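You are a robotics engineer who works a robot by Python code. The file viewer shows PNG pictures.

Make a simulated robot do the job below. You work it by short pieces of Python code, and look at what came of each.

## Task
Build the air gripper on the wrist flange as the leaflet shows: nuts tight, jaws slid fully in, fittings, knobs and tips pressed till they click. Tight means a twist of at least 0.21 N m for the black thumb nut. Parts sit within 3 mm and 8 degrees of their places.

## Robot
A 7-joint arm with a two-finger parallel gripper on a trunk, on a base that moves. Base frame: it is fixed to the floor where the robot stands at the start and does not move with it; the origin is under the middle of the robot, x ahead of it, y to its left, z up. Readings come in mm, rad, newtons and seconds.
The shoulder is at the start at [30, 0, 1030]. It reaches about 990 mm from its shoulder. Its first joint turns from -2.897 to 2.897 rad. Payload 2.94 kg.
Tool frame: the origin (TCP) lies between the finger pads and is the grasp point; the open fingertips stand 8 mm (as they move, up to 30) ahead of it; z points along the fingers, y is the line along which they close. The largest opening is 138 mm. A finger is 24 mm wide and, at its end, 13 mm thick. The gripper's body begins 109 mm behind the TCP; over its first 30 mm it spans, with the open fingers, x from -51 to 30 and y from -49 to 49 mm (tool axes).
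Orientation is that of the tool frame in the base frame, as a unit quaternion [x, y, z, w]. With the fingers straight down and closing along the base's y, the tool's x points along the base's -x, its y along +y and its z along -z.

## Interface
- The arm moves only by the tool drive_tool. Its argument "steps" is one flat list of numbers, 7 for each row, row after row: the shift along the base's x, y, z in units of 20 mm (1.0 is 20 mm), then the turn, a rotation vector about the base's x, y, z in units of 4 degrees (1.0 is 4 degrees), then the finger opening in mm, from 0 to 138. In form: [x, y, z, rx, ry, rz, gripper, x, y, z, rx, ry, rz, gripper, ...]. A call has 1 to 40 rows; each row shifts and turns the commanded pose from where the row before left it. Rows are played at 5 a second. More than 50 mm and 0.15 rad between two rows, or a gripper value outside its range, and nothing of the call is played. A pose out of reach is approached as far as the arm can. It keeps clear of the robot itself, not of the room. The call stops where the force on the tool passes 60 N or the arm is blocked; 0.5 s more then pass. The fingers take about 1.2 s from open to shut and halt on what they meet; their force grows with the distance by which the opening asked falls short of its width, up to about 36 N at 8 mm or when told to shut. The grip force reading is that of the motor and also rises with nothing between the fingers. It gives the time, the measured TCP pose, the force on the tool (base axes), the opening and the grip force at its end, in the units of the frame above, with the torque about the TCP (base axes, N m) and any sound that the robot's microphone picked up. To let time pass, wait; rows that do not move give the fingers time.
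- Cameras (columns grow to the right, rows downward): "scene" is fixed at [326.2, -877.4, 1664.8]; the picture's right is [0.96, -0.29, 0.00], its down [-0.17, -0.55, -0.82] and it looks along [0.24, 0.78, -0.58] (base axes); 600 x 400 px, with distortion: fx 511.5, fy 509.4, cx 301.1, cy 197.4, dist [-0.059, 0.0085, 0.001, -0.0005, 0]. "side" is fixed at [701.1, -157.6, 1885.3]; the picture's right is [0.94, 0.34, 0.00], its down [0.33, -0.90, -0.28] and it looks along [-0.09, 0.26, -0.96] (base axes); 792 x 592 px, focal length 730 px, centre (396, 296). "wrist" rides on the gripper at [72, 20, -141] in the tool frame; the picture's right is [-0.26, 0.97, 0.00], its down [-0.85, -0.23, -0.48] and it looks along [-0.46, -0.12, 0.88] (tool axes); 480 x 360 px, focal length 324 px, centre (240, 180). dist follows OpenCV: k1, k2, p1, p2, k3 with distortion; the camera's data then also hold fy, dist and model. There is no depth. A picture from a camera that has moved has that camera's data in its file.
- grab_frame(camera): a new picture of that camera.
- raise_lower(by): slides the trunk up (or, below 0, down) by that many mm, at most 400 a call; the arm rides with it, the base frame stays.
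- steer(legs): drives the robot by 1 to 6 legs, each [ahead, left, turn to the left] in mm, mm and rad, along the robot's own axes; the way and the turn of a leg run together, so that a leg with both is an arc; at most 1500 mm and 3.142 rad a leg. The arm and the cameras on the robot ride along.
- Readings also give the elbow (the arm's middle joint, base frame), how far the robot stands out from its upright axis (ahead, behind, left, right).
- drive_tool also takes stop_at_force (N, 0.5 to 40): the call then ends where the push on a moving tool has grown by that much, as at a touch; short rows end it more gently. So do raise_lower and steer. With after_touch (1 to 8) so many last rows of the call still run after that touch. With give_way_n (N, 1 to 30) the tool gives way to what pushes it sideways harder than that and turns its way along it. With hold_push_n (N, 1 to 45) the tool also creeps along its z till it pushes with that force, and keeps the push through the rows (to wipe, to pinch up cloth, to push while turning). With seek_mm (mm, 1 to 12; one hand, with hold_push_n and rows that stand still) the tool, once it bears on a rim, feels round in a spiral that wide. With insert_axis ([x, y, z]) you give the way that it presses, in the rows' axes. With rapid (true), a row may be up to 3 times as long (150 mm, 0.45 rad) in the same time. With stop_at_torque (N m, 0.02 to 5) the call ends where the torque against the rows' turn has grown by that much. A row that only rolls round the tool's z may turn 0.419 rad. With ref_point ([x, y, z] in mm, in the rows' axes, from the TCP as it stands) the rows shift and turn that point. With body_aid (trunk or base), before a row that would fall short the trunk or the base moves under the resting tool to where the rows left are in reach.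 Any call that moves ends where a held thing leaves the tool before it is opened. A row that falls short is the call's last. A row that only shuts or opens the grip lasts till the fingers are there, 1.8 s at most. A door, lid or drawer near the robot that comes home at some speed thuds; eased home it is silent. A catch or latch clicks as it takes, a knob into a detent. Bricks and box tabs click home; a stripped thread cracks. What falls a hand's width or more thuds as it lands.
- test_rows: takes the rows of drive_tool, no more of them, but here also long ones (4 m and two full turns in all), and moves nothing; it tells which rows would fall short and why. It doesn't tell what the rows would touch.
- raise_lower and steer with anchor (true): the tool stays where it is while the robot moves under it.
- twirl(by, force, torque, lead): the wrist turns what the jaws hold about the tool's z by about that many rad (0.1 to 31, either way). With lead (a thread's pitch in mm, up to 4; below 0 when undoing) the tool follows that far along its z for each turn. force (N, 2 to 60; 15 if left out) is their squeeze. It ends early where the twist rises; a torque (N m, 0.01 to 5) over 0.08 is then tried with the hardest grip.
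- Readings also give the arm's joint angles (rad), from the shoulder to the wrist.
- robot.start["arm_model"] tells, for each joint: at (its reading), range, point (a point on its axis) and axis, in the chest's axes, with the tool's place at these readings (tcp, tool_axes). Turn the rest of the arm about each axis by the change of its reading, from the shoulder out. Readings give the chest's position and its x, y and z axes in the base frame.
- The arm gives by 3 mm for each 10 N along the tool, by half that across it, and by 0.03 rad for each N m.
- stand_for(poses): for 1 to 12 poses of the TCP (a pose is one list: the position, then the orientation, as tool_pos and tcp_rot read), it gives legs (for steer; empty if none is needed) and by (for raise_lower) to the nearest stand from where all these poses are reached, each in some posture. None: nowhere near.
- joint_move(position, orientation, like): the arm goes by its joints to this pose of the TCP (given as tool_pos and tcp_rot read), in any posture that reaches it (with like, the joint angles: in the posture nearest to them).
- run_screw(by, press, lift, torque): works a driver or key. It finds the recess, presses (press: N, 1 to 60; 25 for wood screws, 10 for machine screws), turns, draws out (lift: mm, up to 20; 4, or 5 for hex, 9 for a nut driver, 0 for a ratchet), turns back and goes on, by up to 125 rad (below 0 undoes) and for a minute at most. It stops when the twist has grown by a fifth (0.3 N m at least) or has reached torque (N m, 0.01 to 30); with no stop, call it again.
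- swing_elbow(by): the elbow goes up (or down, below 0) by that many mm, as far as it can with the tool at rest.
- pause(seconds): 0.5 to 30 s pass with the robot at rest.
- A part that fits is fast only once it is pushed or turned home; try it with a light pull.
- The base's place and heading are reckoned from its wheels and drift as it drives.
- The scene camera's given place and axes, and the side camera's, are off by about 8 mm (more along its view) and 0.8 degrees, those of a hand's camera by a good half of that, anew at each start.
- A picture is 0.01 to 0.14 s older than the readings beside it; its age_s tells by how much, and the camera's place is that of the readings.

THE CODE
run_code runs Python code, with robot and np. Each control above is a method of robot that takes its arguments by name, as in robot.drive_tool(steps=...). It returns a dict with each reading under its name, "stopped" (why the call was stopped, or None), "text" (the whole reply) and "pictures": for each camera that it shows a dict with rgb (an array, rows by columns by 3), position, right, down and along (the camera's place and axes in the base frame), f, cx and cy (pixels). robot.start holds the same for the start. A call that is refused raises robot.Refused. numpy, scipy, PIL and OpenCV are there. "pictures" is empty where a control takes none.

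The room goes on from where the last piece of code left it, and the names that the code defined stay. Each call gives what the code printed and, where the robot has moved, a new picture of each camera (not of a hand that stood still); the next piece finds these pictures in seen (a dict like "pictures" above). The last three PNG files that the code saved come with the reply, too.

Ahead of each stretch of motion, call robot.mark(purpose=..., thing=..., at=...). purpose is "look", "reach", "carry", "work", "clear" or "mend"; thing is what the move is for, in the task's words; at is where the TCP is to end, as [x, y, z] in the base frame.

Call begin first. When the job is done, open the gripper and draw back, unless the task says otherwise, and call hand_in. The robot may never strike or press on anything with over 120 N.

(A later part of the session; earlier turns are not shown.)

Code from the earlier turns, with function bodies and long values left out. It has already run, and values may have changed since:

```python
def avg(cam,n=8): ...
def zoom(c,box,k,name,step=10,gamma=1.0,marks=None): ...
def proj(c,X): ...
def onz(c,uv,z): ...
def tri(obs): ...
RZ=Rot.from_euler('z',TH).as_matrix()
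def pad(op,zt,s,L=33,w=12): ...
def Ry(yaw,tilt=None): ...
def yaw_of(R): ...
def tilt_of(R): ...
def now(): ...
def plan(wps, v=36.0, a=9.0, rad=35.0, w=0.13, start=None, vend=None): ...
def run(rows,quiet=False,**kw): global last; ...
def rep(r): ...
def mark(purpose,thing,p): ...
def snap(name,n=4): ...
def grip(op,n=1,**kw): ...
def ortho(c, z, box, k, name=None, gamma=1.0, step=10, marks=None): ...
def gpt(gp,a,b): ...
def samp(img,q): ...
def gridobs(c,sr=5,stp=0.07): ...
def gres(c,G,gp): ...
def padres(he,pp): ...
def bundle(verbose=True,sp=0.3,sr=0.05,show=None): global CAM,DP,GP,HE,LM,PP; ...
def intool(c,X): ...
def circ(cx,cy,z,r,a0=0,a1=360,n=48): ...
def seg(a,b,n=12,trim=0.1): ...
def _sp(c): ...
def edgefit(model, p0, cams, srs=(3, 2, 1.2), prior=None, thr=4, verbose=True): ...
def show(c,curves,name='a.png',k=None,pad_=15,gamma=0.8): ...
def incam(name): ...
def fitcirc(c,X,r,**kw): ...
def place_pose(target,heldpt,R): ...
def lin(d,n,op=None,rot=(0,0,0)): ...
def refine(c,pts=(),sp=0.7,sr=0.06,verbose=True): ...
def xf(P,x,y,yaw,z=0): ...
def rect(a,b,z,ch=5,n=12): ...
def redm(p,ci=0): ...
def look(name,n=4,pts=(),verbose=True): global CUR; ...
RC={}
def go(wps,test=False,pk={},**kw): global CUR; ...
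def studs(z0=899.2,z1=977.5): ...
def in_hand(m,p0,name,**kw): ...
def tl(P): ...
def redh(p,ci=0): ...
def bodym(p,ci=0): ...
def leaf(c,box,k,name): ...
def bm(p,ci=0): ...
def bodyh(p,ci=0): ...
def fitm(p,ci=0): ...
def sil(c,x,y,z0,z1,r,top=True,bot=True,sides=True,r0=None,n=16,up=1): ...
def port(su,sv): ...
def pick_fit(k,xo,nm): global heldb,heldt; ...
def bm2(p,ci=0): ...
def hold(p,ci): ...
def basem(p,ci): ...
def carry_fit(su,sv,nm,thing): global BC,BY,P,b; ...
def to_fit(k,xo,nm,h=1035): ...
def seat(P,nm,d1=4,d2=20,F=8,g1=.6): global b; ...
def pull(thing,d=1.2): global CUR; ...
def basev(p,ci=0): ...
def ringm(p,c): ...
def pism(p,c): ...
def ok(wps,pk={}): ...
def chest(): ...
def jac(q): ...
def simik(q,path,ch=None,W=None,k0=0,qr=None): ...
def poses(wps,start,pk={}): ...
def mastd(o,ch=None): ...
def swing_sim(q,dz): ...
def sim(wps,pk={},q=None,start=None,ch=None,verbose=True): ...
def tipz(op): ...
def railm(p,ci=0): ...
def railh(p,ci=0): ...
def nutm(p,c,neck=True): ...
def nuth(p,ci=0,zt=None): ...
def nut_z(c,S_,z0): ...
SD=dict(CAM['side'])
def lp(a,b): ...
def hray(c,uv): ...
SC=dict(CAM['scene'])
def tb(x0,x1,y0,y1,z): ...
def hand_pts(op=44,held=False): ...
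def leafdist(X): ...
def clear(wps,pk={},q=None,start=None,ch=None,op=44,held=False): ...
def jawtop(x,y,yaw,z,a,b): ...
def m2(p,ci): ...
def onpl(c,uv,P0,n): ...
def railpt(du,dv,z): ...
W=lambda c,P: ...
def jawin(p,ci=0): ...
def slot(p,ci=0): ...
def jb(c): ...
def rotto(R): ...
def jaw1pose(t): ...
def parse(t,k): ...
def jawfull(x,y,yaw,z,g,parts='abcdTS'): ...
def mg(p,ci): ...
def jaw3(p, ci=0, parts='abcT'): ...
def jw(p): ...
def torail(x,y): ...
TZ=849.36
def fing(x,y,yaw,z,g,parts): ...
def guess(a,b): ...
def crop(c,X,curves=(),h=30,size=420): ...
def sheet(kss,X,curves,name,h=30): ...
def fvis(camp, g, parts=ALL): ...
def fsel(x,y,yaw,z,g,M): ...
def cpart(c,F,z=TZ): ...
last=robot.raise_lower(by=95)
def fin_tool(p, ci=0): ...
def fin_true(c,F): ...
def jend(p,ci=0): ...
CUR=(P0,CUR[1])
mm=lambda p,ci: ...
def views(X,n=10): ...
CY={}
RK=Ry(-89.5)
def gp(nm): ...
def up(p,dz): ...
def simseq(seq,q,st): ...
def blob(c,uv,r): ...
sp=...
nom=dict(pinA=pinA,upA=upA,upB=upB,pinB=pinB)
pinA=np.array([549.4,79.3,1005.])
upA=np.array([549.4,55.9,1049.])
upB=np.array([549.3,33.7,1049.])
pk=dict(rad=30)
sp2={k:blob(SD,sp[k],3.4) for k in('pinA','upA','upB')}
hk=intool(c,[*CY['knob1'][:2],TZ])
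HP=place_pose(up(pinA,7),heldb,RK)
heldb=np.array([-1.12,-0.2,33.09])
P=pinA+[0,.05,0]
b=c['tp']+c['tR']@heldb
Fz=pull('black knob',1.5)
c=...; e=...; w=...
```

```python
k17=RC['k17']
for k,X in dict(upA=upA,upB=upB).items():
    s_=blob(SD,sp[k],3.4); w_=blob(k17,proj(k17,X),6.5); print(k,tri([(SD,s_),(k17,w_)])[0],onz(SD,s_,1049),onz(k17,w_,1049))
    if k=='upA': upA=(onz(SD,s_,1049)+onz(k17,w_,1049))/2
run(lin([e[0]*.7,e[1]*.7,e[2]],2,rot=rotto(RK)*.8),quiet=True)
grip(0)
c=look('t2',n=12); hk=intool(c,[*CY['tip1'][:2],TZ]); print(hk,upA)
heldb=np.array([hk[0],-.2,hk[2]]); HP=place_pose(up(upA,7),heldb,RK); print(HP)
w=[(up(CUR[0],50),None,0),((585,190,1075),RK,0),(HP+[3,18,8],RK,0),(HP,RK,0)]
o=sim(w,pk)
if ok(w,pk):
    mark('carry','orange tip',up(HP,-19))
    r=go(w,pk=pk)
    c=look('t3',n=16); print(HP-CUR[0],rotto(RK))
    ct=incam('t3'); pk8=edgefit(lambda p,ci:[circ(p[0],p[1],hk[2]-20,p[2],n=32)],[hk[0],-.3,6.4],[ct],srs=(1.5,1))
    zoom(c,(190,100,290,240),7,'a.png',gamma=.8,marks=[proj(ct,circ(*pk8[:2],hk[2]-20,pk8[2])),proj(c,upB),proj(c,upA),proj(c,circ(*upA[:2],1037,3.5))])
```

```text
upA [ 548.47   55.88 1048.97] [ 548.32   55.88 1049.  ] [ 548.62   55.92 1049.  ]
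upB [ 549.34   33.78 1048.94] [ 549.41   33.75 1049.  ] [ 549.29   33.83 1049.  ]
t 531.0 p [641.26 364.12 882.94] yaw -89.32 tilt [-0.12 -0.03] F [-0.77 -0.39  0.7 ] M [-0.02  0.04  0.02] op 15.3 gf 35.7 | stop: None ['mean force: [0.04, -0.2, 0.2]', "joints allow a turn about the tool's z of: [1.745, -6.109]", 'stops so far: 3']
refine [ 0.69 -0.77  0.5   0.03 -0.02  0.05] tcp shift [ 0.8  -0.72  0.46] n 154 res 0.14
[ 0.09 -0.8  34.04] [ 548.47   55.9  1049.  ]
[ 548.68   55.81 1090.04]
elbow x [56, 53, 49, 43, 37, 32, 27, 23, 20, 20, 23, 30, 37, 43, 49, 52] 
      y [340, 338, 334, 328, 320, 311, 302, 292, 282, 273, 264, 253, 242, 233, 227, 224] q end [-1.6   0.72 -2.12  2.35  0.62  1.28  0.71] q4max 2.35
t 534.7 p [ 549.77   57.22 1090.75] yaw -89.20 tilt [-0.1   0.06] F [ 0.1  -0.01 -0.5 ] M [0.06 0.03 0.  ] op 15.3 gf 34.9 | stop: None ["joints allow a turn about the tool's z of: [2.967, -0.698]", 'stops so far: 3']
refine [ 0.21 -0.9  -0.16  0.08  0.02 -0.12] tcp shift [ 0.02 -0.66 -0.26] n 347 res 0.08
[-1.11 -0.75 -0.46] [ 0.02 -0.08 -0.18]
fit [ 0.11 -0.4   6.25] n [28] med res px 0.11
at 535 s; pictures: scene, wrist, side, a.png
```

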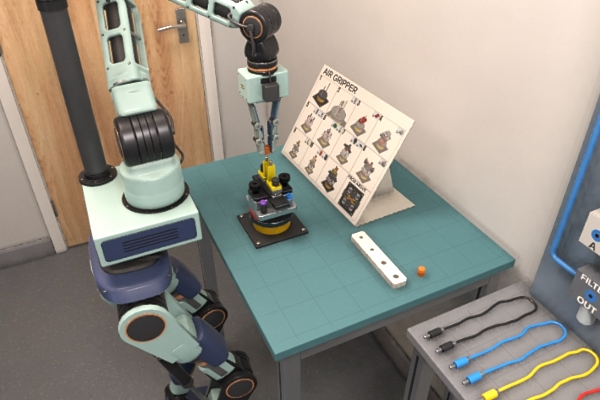

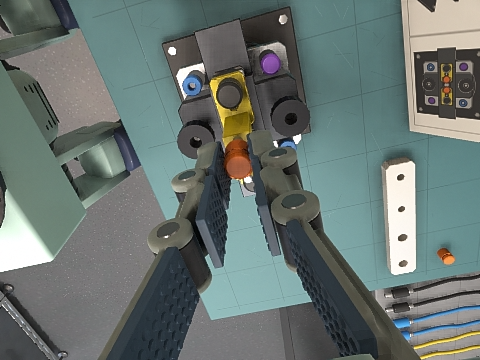

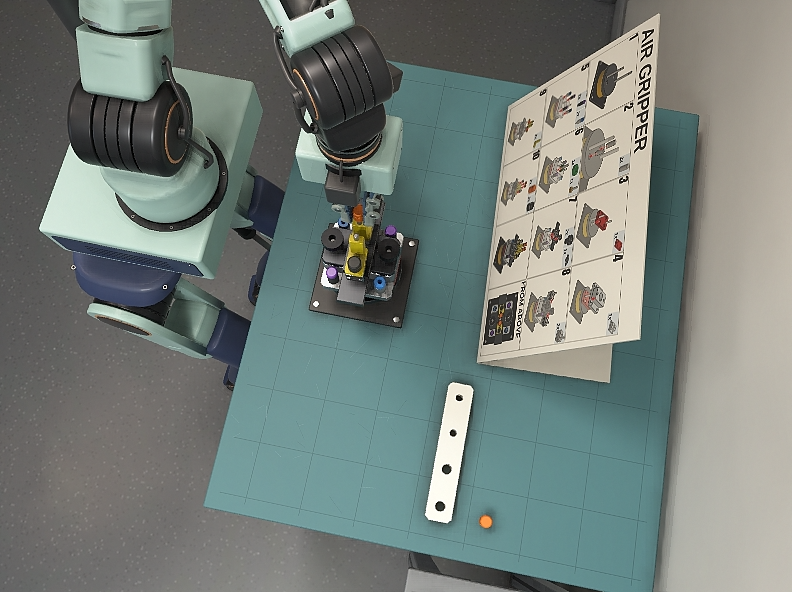

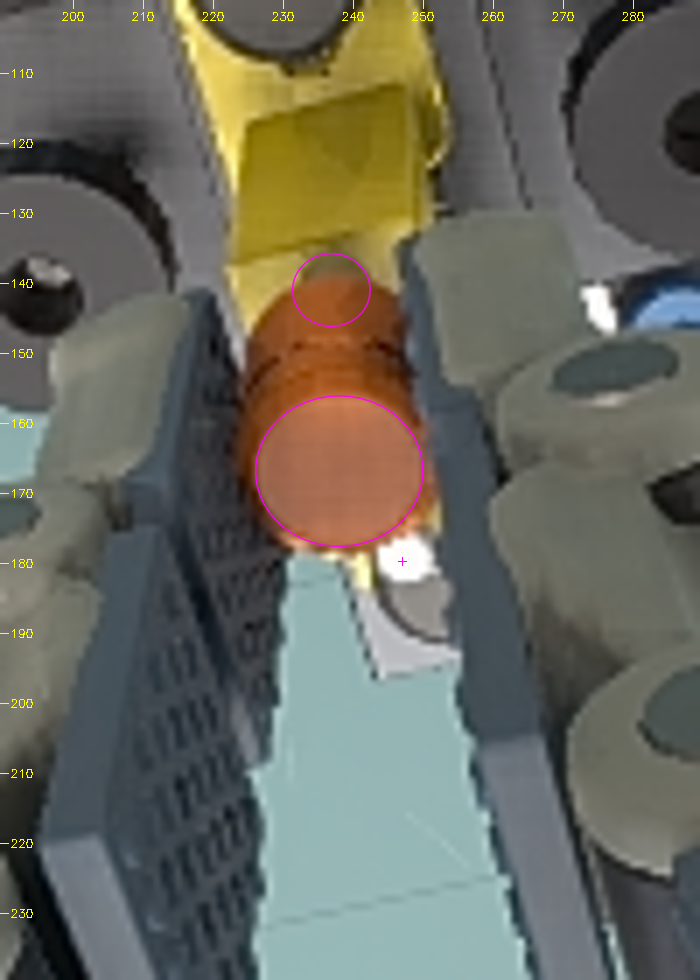

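```python
heldb=np.array([0.1,-0.3,34.04]); P=np.array([548.6,55.9,1049.])
b=c['tp']+c['tR']@heldb; e=P-b; print(b,e)
run(lin([e[0]*.6,e[1]*.6,e[2]+3],2,rot=rotto(RK)*.8),quiet=True)
c=look('t4'); b=c['tp']+c['tR']@heldb; e=P-b; print('at',b,e,rotto(RK))
run(lin([e[0]*.7,e[1]*.7,-1],1)+lin([0,0,e[2]-14],9),stop_at_force=8)
c=look('t5',n=8); b=c['tp']+c['tR']@heldb; print('at',b,P-b)
```

```text
[ 549.44   56.65 1056.45] [-0.84 -0.75 -7.45]
refine [ 0.58  0.26  0.9   0.1   0.07 -0.02] tcp shift [0.38 0.51 0.8 ] n 355 res 0.07
at [ 548.37   56.84 1051.71] [ 0.23 -0.94 -2.71] [ 0.05 -0.    0.3 ]
t 537.5 p [ 548.96   54.11 1075.9 ] yaw -89.81 tilt [-0.14  0.08] F [ 0.1  -0.01  0.2 ] M [ 0.01 -0.01 -0.02] op 15.3 gf 35.8 | stop: stopped in row 9: the force on the tool changed by as much as was asked; the commanded pose now lies on the row's line, as far along as the tool got ["joints allow a turn about the tool's z of: [2.967, -0.873]", 'stops so far: 3', "stopped in row 9: the force on the tool changed by as much as was asked; the commanded pose now lies on the row's line, as far along as the tool got"]
refine [-0.09  0.09 -0.34  0.09 -0.02 -0.  ] tcp shift [-0.04  0.31 -0.47] n 346 res 0.07
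at [ 548.58   54.49 1041.4 ] [0.02 1.41 7.6 ]
at 538 s; pictures: scene, wrist, side
```

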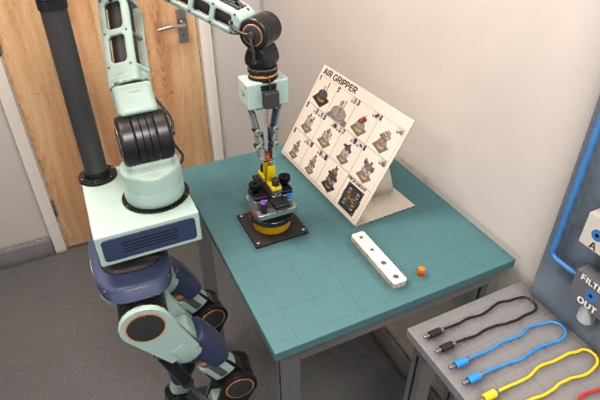

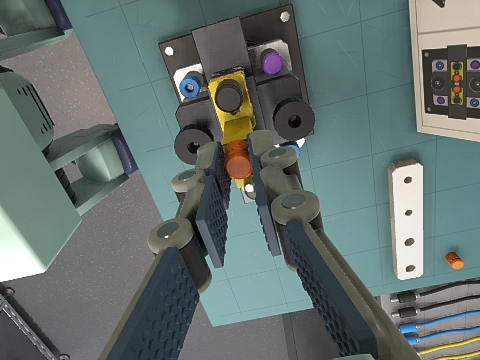

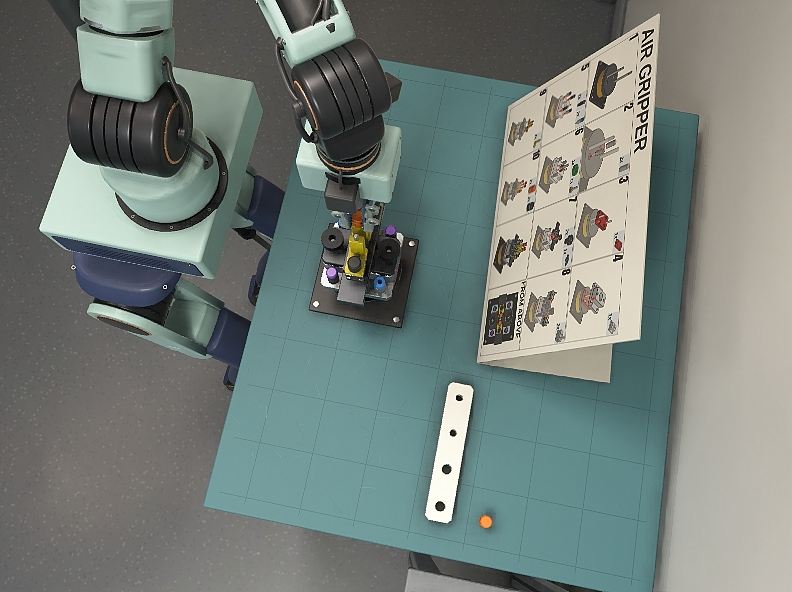

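```python
mark('work','orange tip',up(CUR[0],-4.4))
run(lin([0,1.0,-1],1)+lin([0,0,-8],5),stop_at_force=18)
c=look('t6',n=8); b=c['tp']+c['tR']@heldb; print('at',b,P-b)
ct=incam('t6'); edgefit(lambda p,ci:[circ(p[0],p[1],hk[2]-20,p[2],n=32)],[hk[0],-.3,6.4],[ct],srs=(1.5,1))
zoom(c,(190,100,290,240),7,'a.png',gamma=.8);
```

```text
t 538.9 p [ 547.71   55.85 1070.7 ] yaw -89.72 tilt [-0.1  -0.08] F [-0.07 -0.49 10.3 ] M [-0.04 -0.06  0.01] op 15.3 gf 35.5 | stop: None ["joints allow a turn about the tool's z of: [2.967, -0.873]", 'heard: snap', 'stops so far: 3']
refine [ 1.21 -0.64  0.2   0.03 -0.   -0.1 ] tcp shift [ 1.1  -0.53  0.16] n 350 res 0.07
at [ 548.56   55.38 1036.82] [ 0.04  0.52 12.18]
fit [ 0.13 -0.37  6.24] n [32] med res px 0.12
at 539 s; pictures: scene, wrist, side, a.png
```

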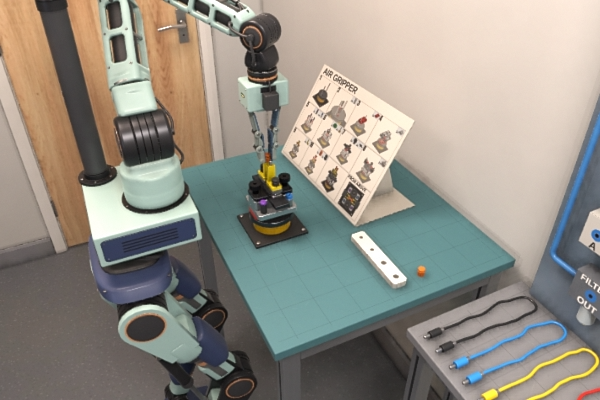

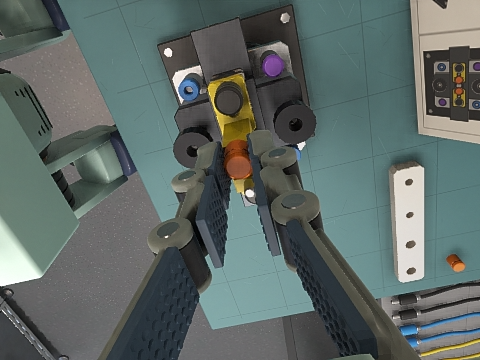

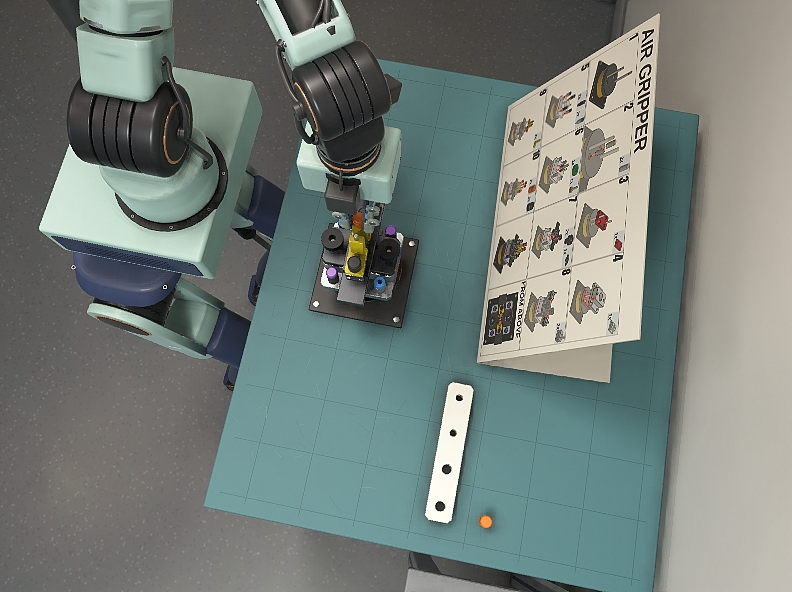

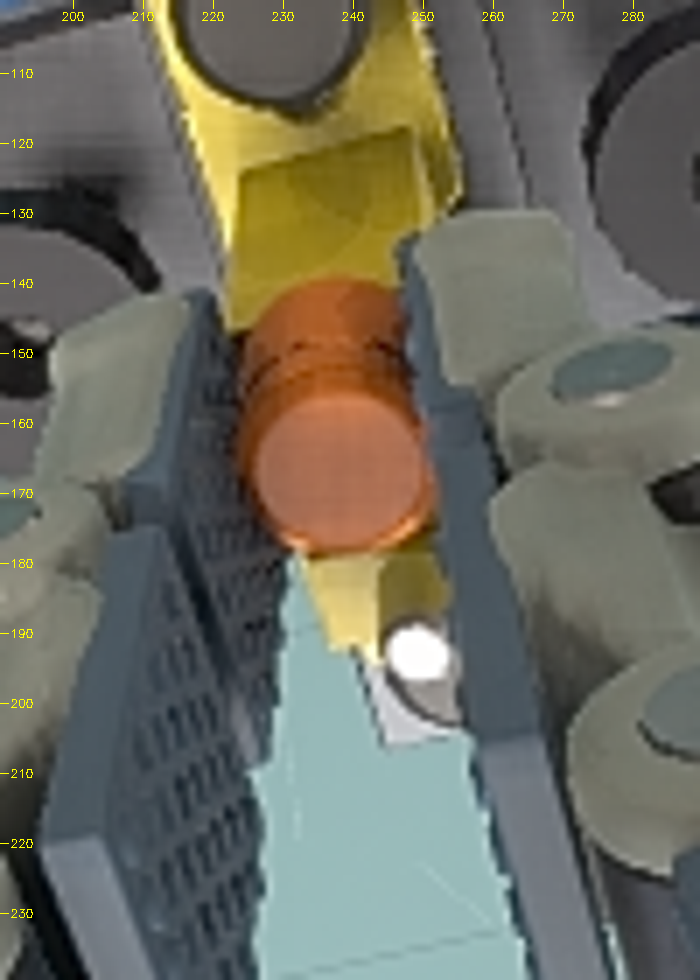

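```python
mark('work','orange tip',up(CUR[0],1))
run(lin([0,0,4.6],2)+lin([0,0,0],3)); Fz=last['mean force'][2]
c=look('t7',n=4); b=c['tp']+c['tR']@heldb; print('at',b,Fz)
P0=CUR[0].copy()
for yw in(-60,-89.5):
  print('yaw',yw)
  seq=[[(up(P0,34),None,30),((690,-130,1040),Ry((yw-89.5)/2),30),(up(gp('tip2'),65),Ry(yw),30),(gp('tip2'),Ry(yw),30)],
  [(up(gp('tip2'),50),None,0),((670,-110,1060),Ry((yw-89.5)/2),0),(upB+[8,-16,50],RK,0),(up(upB,41),RK,0),(up(upB,22),RK,0)],
  [(up(upB,90),RK,40)]]
  simseq(seq,last['joint angles'],CUR)
```

```text
t 540.0 p [ 547.13   56.34 1070.91] yaw -89.74 tilt [-0.09  0.01] F [0.57 0.42 0.2 ] M [-0.   -0.01 -0.01] op 15.3 gf 35.9 | stop: None ['mean force: [0.75, -0.24, 0.0]', "joints allow a turn about the tool's z of: [2.967, -0.873]", 'stops so far: 3']
refine [ 1.11 -0.57  0.17  0.02 -0.04 -0.1 ] tcp shift [ 1.07 -0.48  0.12] n 350 res 0.08
at [ 547.92   55.92 1037.  ] 0.0
yaw -60
elbow x [58, 55, 59, 81, 104, 127, 153, 183, 215, 243, 268, 290, 309, 324, 336, 344, 348, 351, 352] 
      y [228, 229, 223, 197, 164, 130, 102, 84, 68, 51, 32, 11, -12, -36, -58, -69, -72, -74, -74] q end [ 0.15  1.09 -0.81  1.31  0.81  1.08 -0.02] q4max 2.38
   qmin [-1.59  0.44 -2.13  1.3   0.51  1.08 -0.02] qmax [ 0.15  1.09 -0.81  2.38  0.81  1.31  0.69]
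elbow x [351, 348, 344, 335, 322, 305, 285, 262, 235, 204, 169, 130, 94, 71, 54, 44, 46, 47] 
      y [-74, -72, -68, -52, -29, -6, 14, 33, 50, 64, 75, 81, 92, 127, 163, 178, 177, 175] q end [-1.64  0.55 -2.1   2.38  0.52  1.12  0.78] q4max 2.38
   qmin [-1.65  0.32 -2.15  1.3   0.36  1.06 -0.02] qmax [ 0.15  1.08 -0.81  2.38  0.81  1.18  0.78]
elbow x [46, 43, 39, 36, 34, 34] 
      y [176, 180, 184, 187, 189, 189] q end [-1.69  0.61 -2.26  2.24  0.47  1.34  0.78] q4max 2.37
   qmin [-1.69  0.55 -2.26  2.24  0.47  1.14  0.78] qmax [-1.65  0.61 -2.11  2.37  0.52  1.34  0.78]
yaw -89.5
elbow x [58, 55, 59, 83, 108, 134, 161, 192, 223, 251, 277, 299, 318, 333, 344, 352, 356, 359, 360] 
      y [228, 229, 224, 200, 170, 139, 114, 95, 78, 61, 42, 21, -1, -25, -48, -59, -62, -63, -64] q end [ 0.11  1.13 -0.9   1.31  0.9   1.13  0.45] q4max 2.38
   qmin [-1.59  0.49 -2.13  1.3   0.55  1.1   0.45] qmax [ 0.11  1.13 -0.9   2.38  0.9   1.32  0.69]
elbow x [359, 356, 351, 343, 330, 314, 294, 271, 244, 214, 179, 141, 106, 79, 58, 48, 50, 51] 
      y [-63, -62, -58, -42, -18, 4, 25, 44, 62, 76, 88, 97, 111, 139, 170, 185, 183, 181] q end [-1.62  0.57 -2.09  2.38  0.54  1.14  0.76] q4max 2.38
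   qmin [-1.63  0.39 -2.14  1.3   0.43  1.09  0.45] qmax [ 0.11  1.12 -0.91  2.38  0.9   1.2   0.77]
elbow x [50, 47, 43, 40, 39, 38] 
      y [183, 186, 190, 193, 194, 194] q end [-1.67  0.62 -2.25  2.24  0.48  1.35  0.76] q4max 2.37
   qmin [-1.67  0.58 -2.25  2.24  0.48  1.15  0.76] qmax [-1.62  0.62 -2.1   2.37  0.54  1.35  0.76]
at 540 s; pictures: scene, wrist, side
```

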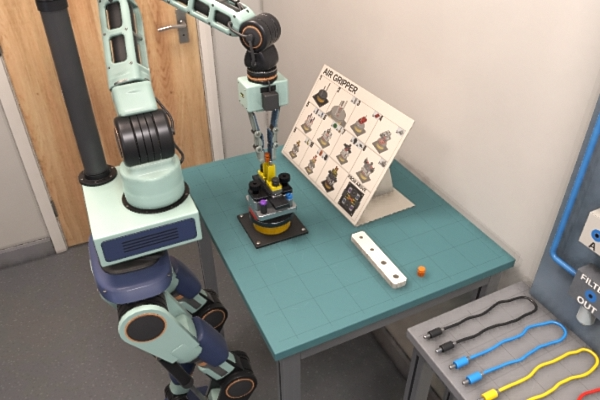

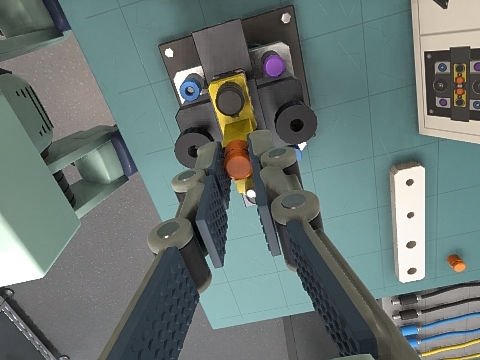

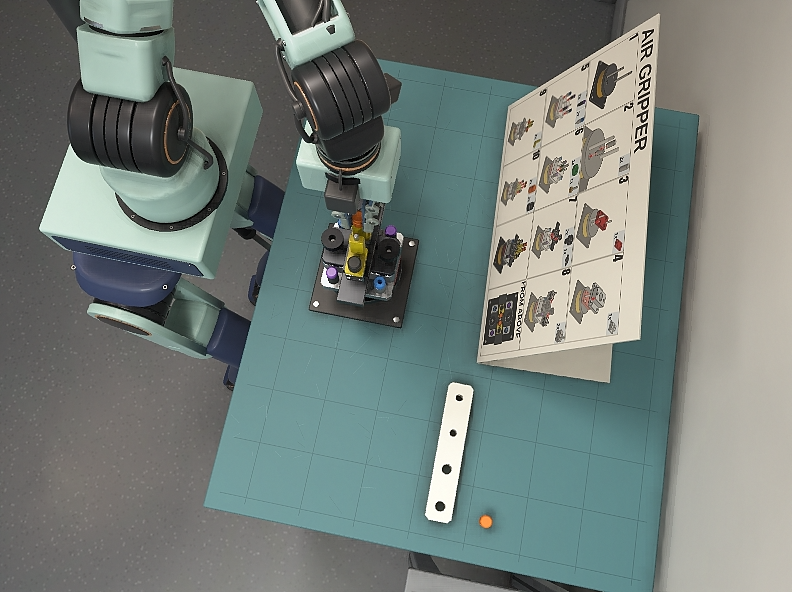

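```python
Fz=pull('orange tip',2.0); print(Fz)
c=look('t8',n=4); b=c['tp']+c['tR']@heldb; print('at',b)
if Fz<-1.2:
    P0=CUR[0].copy()
    mark('clear','orange tip',P0+[0,0,36])
    run(lin([0.4,0,-1.4],1),quiet=True); grip(30)
    c=look('t9',n=12)
    w=[(up(P0,42),None,30),((690,-130,1045),RK,30),(up(gp('tip2'),65),RK,30),(up(gp('tip2'),8),RK,30)]
    print(np.array([p for p,R in poses(w,CUR,pk)])[:6].round())
    if ok(w,pk):
        mark('reach','orange tip',gp('tip2'))
        r=go(w,pk=pk)
        c=look('t10',n=8); e=gp('tip2')-CUR[0]; print(e,rotto(RK),last['joint angles'])
        show(c,sil(c,*CY['tip2'][:2],TZ+.4,TZ+19,7.85),'a.png',pad_=50,k=5)
        SD['rgb']=avg('side',24)['rgb']; SD.pop('_sp',None); zoom(SD,(325,195,400,310),7,'b.png')
```

```text
t 540.9 p [ 548.24   54.9  1071.18] yaw -89.72 tilt [ 0.09 -0.01] F [ 1.26  1.63 -5.  ] M [ 0.05 -0.05 -0.01] op 15.3 gf 35.8 | stop: None ['mean force: [0.29, 1.25, -4.76]', "joints allow a turn about the tool's z of: [2.967, -0.873]", 'stops so far: 3']
-4.76
refine [-0.12  0.54  0.78 -0.05  0.02 -0.1 ] tcp shift [-0.3   0.45  0.85] n 352 res 0.08
at [ 547.64   55.48 1037.99]
t 542.1 p [ 548.5    54.69 1071.47] yaw -89.72 tilt [0.02 0.  ] F [-0.04  0.41 -1.1 ] M [-0.01 -0.01  0.04] op 30.4 gf 0.1 | stop: None ['mean force: [-0.08, 0.18, -0.98]', "joints allow a turn about the tool's z of: [2.967, -0.873]", 'stops so far: 3']
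refine [-0.07  0.49  0.81 -0.05  0.02 -0.1 ] tcp shift [-0.24  0.42  0.88] n 368 res 0.07
[[ 548.   55. 1078.]
 [ 548.   55. 1092.]
 [ 551.   51. 1108.]
 [ 567.   31. 1105.]
 [ 587.    4. 1095.]
 [ 608.  -23. 1085.]]
t 546.2 p [ 784.88 -264.3   890.63] yaw -89.27 tilt [0.17 0.12] F [0.04 0.3  0.2 ] M [0.03 0.01 0.  ] op 30.4 gf 0.0 | stop: None ["joints allow a turn about the tool's z of: [2.618, -4.363]", 'stops so far: 3']
refine [-0.5  -0.61 -0.17 -0.01  0.06 -0.04] tcp shift [-0.69 -0.61 -0.14] n 129 res 0.02
[ 0.77 -0.6  -7.73] [-0.16 -0.18 -0.18] [0.105, 1.129, -0.925, 1.302, 0.915, 1.15, 0.445]
at 546 s; pictures: scene, wrist, side, a.png, b.png
```

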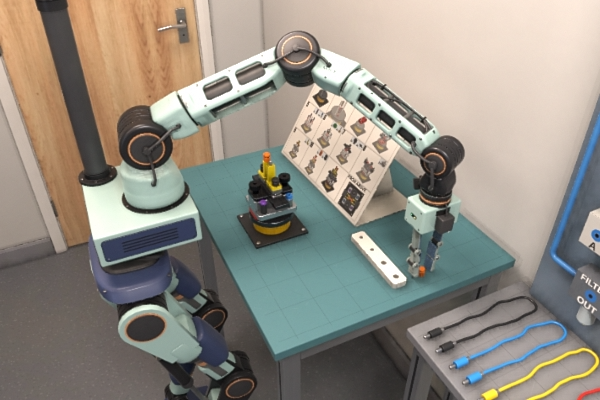

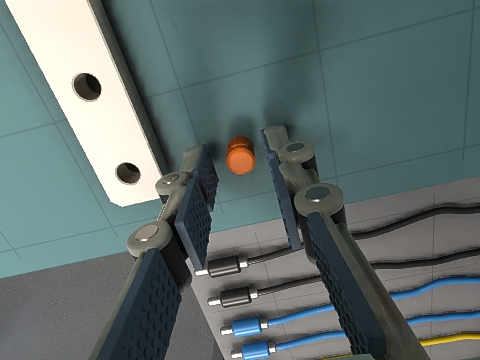

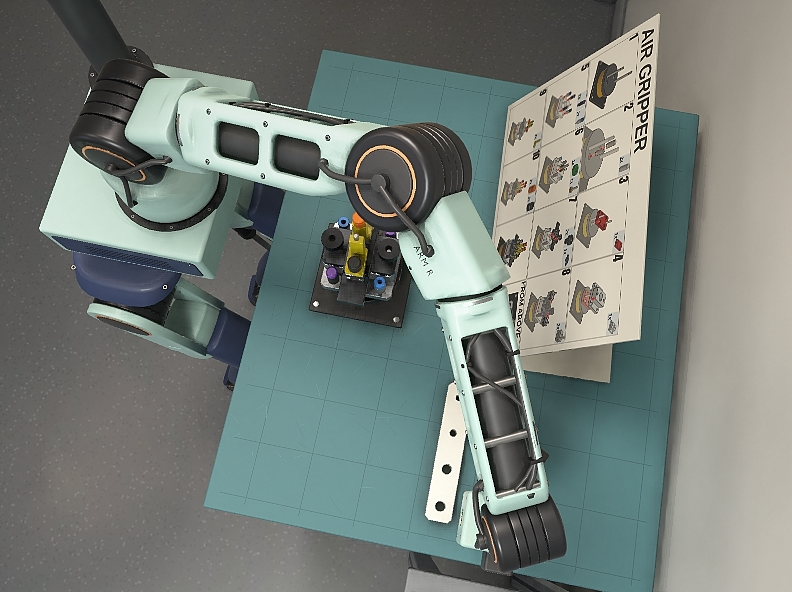

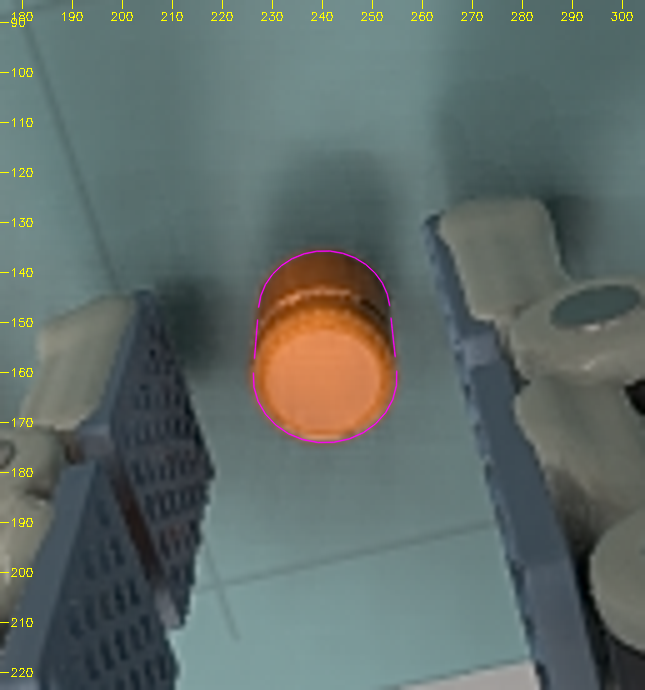

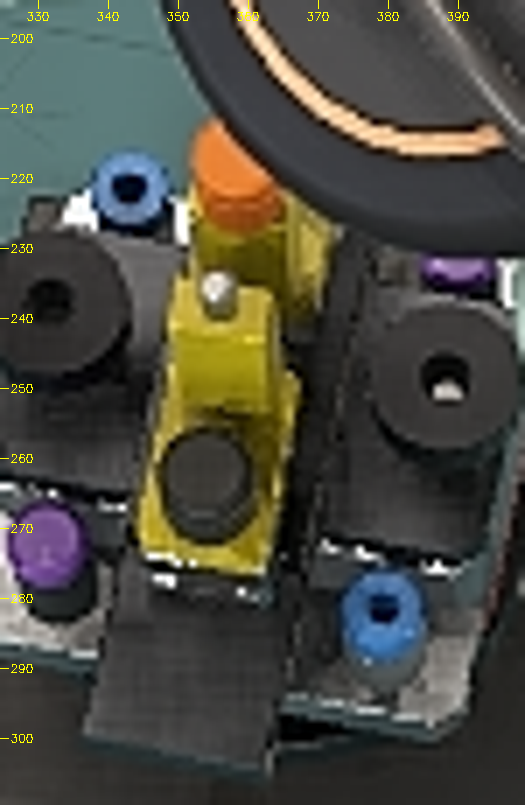

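```python
t9=RC['t9']; print(onz(t9,blob(t9,proj(t9,upB),5.5),1049),onz(SD,blob(SD,sp['upB'],3.4),1049))
upB=np.array([549.35,33.75,1049.])
run(lin([e[0]*.7,e[1]*.7,e[2]],2,rot=rotto(RK)*.8),quiet=True)
grip(0)
c=look('t11',n=12); hk=intool(c,[*CY['tip2'][:2],TZ]); print(hk)
heldb=np.array([hk[0],-.3,hk[2]]); HP=place_pose(up(upB,7),heldb,RK); print(HP)
w=[(up(CUR[0],50),None,0),((670,-110,1065),RK,0),(HP+[10,-20,10],RK,0),(HP,RK,0)]
o=sim(w,pk)
if ok(w,pk):
    mark('carry','orange tip',up(HP,-19))
    r=go(w,pk=pk)
    c=look('t12',n=16); print(HP-CUR[0],rotto(RK))
    ct=incam('t12'); pk8=edgefit(lambda p,ci:[circ(p[0],p[1],hk[2]-20,p[2],n=32)],[hk[0],-.3,6.4],[ct],srs=(1.5,1))
    zoom(c,(190,60,290,200),7,'a.png',gamma=.8,marks=[proj(ct,circ(*pk8[:2],hk[2]-20,pk8[2])),proj(c,circ(*upB[:2],1037,3.5))])
```

```text
[ 549.47   33.74 1049.  ] [ 549.16   33.6  1049.  ]
t 547.7 p [ 785.69 -265.79  882.89] yaw -89.26 tilt [-0.01 -0.39] F [-0.24 -0.27  0.2 ] M [ 0.01 -0.01 -0.01] op 15.5 gf 36.2 | stop: None ['mean force: [0.15, -0.2, -0.05]', "joints allow a turn about the tool's z of: [2.618, -4.538]", 'stops so far: 3']
refine [ 0.12  0.3  -0.67 -0.    0.02 -0.01] tcp shift [ 0.05  0.29 -0.66] n 116 res 0.02
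[ 0.01 -0.98 32.87]
[ 549.65   33.74 1088.87]
elbow x [360, 357, 353, 345, 334, 318, 300, 279, 255, 227, 195, 161, 126, 97, 76, 62, 55, 53] 
      y [-61, -60, -56, -42, -19, 3, 23, 42, 60, 75, 89, 100, 112, 134, 162, 181, 191, 194] q end [-1.6   0.62 -2.13  2.34  0.55  1.21  0.73] q4max 2.34
t 551.8 p [ 549.37   34.31 1087.43] yaw -89.79 tilt [0.14 0.31] F [-0.71 -0.7   0.5 ] M [0.   0.02 0.  ] op 15.5 gf 35.1 | stop: None ["joints allow a turn about the tool's z of: [2.967, -0.698]", 'stops so far: 3']
refine [ 1.17 -0.13  0.69  0.02 -0.04  0.  ] tcp shift [ 1.26 -0.09  0.65] n 334 res 0.06
[-0.99 -0.47  0.79] [-0.16 -0.27  0.29]
fit [-0.06 -0.16  6.34] n [30] med res px 0.16
at 552 s; pictures: scene, wrist, side, a.png
```

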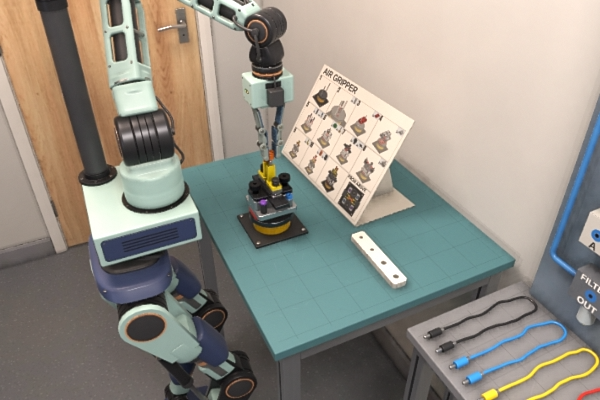

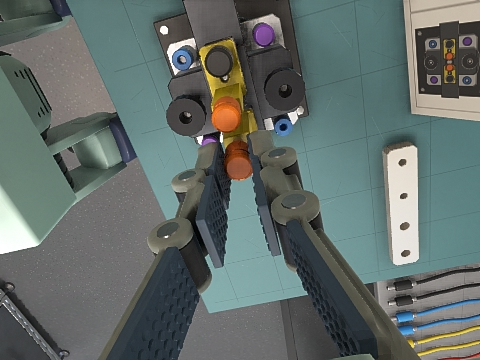

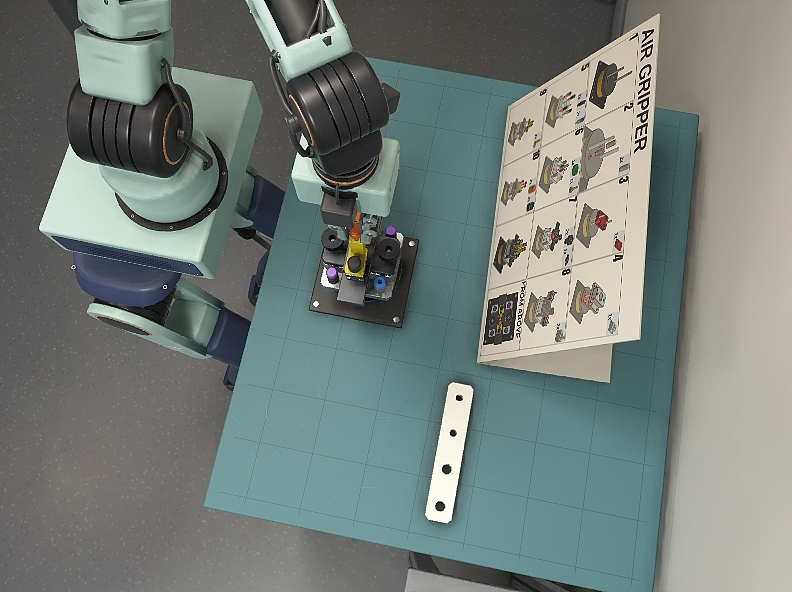

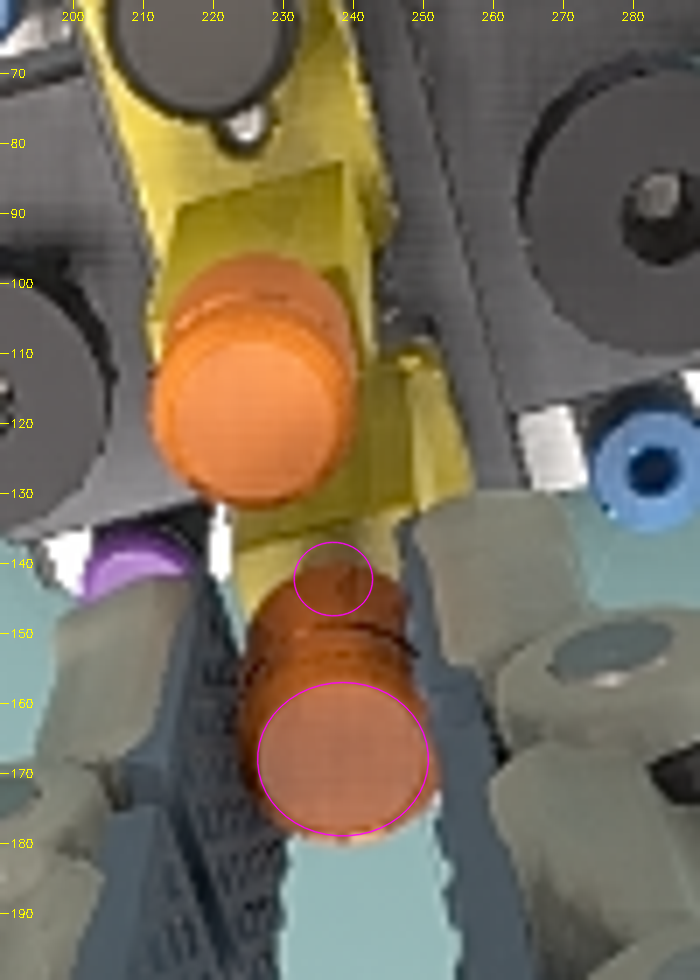

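```python
heldb=np.array([-0.03,-0.2,32.87]); P=np.array([549.4,33.8,1049.])
b=c['tp']+c['tR']@heldb; e=P-b; print(b,e)
run(lin([e[0]*.6,e[1]*.5,e[2]+3],2,rot=rotto(RK)*.8),quiet=True)
c=look('t13'); b=c['tp']+c['tR']@heldb; e=P-b; print('at',b,e,rotto(RK))
run(lin([e[0]*.6,e[1]*.6,-1],1)+lin([0,0,e[2]-15],10),stop_at_force=15)
c=look('t14',n=8); b=c['tp']+c['tR']@heldb; print('at',b,P-b)
```

```text
[ 550.28   34.27 1055.22] [-0.88 -0.47 -6.22]
refine [ 0.23 -1.97  0.06  0.1   0.08 -0.01] tcp shift [ 0.01 -1.72 -0.04] n 329 res 0.07
at [ 549.4    33.99 1052.09] [-0.   -0.19 -3.09] [ 0.04  0.16 -0.13]
t 555.2 p [ 549.01   35.65 1070.04] yaw -89.45 tilt [-0.02 -0.28] F [1.44 0.19 8.9 ] M [-0.02 -0.03 -0.02] op 15.5 gf 36.0 | stop: None ["joints allow a turn about the tool's z of: [2.967, -0.698]", 'heard: snap', 'stops so far: 3']
refine [ 0.07 -1.34  0.29  0.    0.02 -0.03] tcp shift [-0.   -1.32  0.29] n 334 res 0.07
at [ 548.96   34.29 1037.46] [ 0.44 -0.49 11.54]
at 555 s; pictures: scene, wrist, side
```

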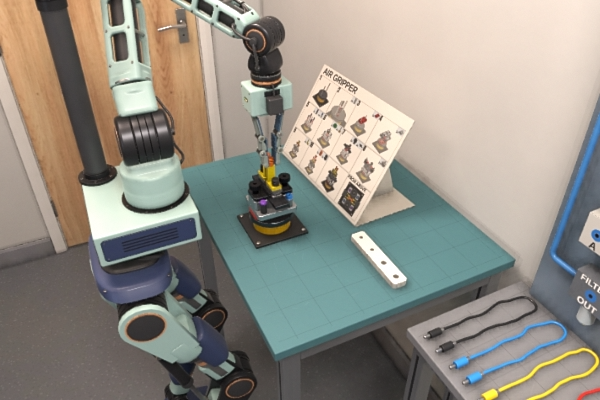

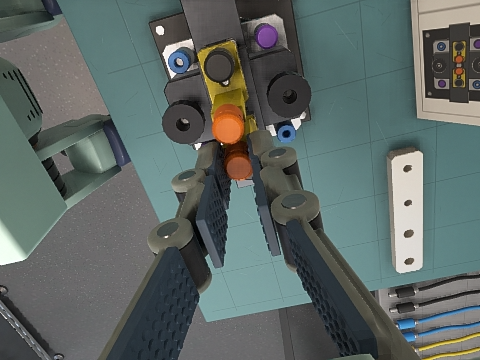

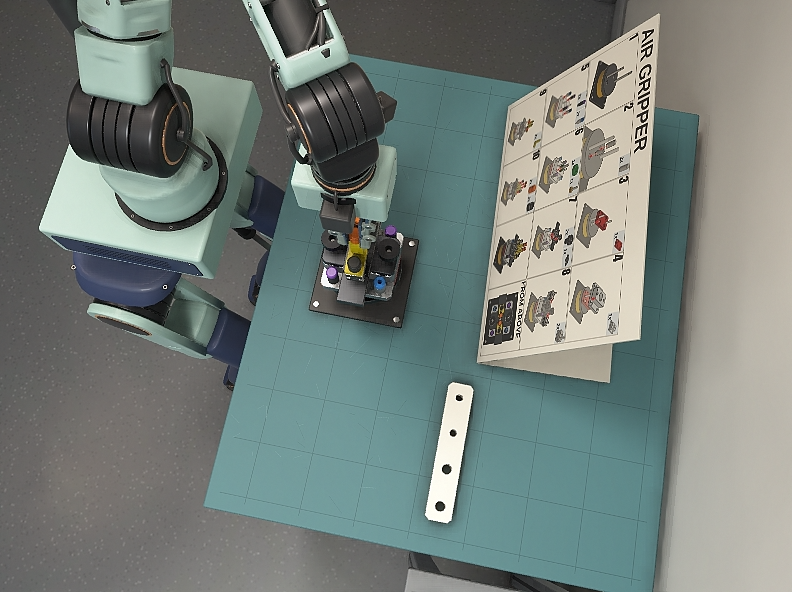

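```python
mark('work','orange tip',up(CUR[0],1))
run(lin([0.3,0.5,5.2],2)+lin([0,0,0],3)); Fz=last['mean force'][2]
c=look('t15',n=8); b=c['tp']+c['tR']@heldb; print('at',b,RZ.T@np.array(last['mean force']))
```

```text
t 556.3 p [ 550.06   35.39 1071.16] yaw -89.25 tilt [ 0.02 -0.05] F [ 0.49 -0.78 -4.5 ] M [ 0.01 -0.04  0.  ] op 15.5 gf 35.9 | stop: None ['mean force: [0.16, -0.7, -3.53]', "joints allow a turn about the tool's z of: [2.967, -0.698]", 'stops so far: 3']
refine [-0.48 -1.48  0.33  0.01  0.03 -0.24] tcp shift [-0.85 -1.39  0.33] n 337 res 0.06
at [ 549.02   33.99 1038.61] [ 0.05 -0.72 -3.53]
at 556 s; pictures: scene, wrist, side
```

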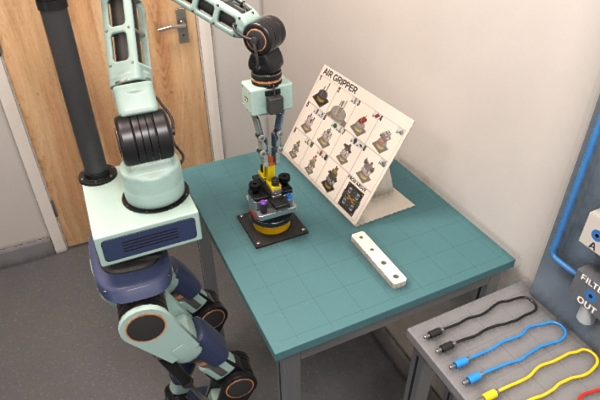

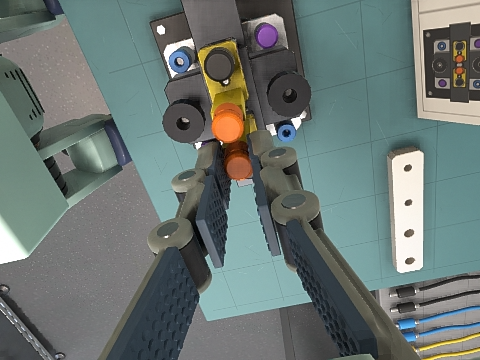

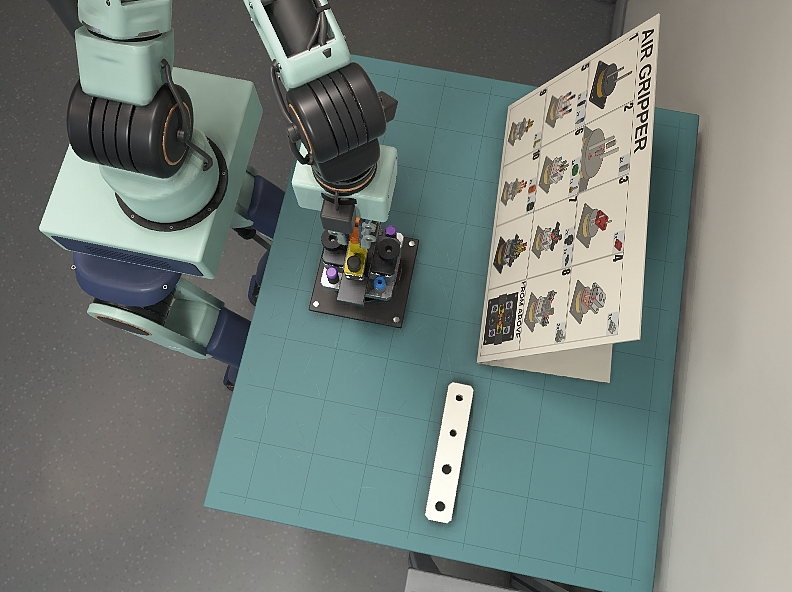

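```python
P0=CUR[0].copy(); PE=np.array([560,150,1170.])
mark('clear','orange tip',PE)
run(lin([0.3,1.0,-2.0],1),quiet=True); grip(32)
c=look('t16',n=16)
w=[(up(P0,60),None,45),(PE,RK,60)]
o=sim(w,pk); print(o[:,:7].min(0))
if ok(w,pk):
    r=go(w,pk=pk)
    c=look('z1',n=24); print(last['joint angles'])
    zoom(c,(170,110,330,300),5,'a.png',gamma=.75)
    SD['rgb']=avg('side',32)['rgb']; SD.pop('_sp',None); zoom(SD,(300,190,425,335),7,'b.png',gamma=.8)
    SC['rgb']=avg('scene',32)['rgb']; zoom(SC,(230,135,315,255),8,'c.png',gamma=.8)
```

```text
t 557.3 p [ 548.2    35.35 1069.62] yaw -89.47 tilt [-0.13 -0.13] F [-0.6  0.7  0.9] M [-0.01  0.02  0.02] op 32.3 gf 0.1 | stop: None ['mean force: [-0.23, -0.08, -0.25]', "joints allow a turn about the tool's z of: [2.967, -0.698]", 'stops so far: 3']
refine [ 0.94 -0.21  1.02  0.04  0.03 -0.  ] tcp shift [ 0.87 -0.11  0.98] n 349 res 0.07
elbow x [65, 62, 57, 48, 35, 24, 16, 12, 10] 
      y [208, 210, 213, 222, 238, 250, 257, 261, 263] q end [-1.75  0.87 -2.2   2.13  0.66  1.61  0.92] q4max 2.37
[-1.75  0.66 -2.22  2.13  0.56  1.2   0.67]
t 559.6 p [ 559.62  149.91 1169.99] yaw -89.45 tilt [-0.09 -0.07] F [ 0.01 -0.61  0.6 ] M [-0.01  0.    0.01] op 60.4 gf 0.1 | stop: None ["joints allow a turn about the tool's z of: [2.443, -0.524]", 'stops so far: 3']
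refine [ 0.08  0.2  -1.3   0.02  0.1   0.02] tcp shift [-0.15  0.24 -1.29] n 520 res 0.05
[-1.758, 0.866, -2.201, 2.133, 0.661, 1.606, 0.927]
at 560 s; pictures: scene, wrist, side, a.png, b.png, c.png
```

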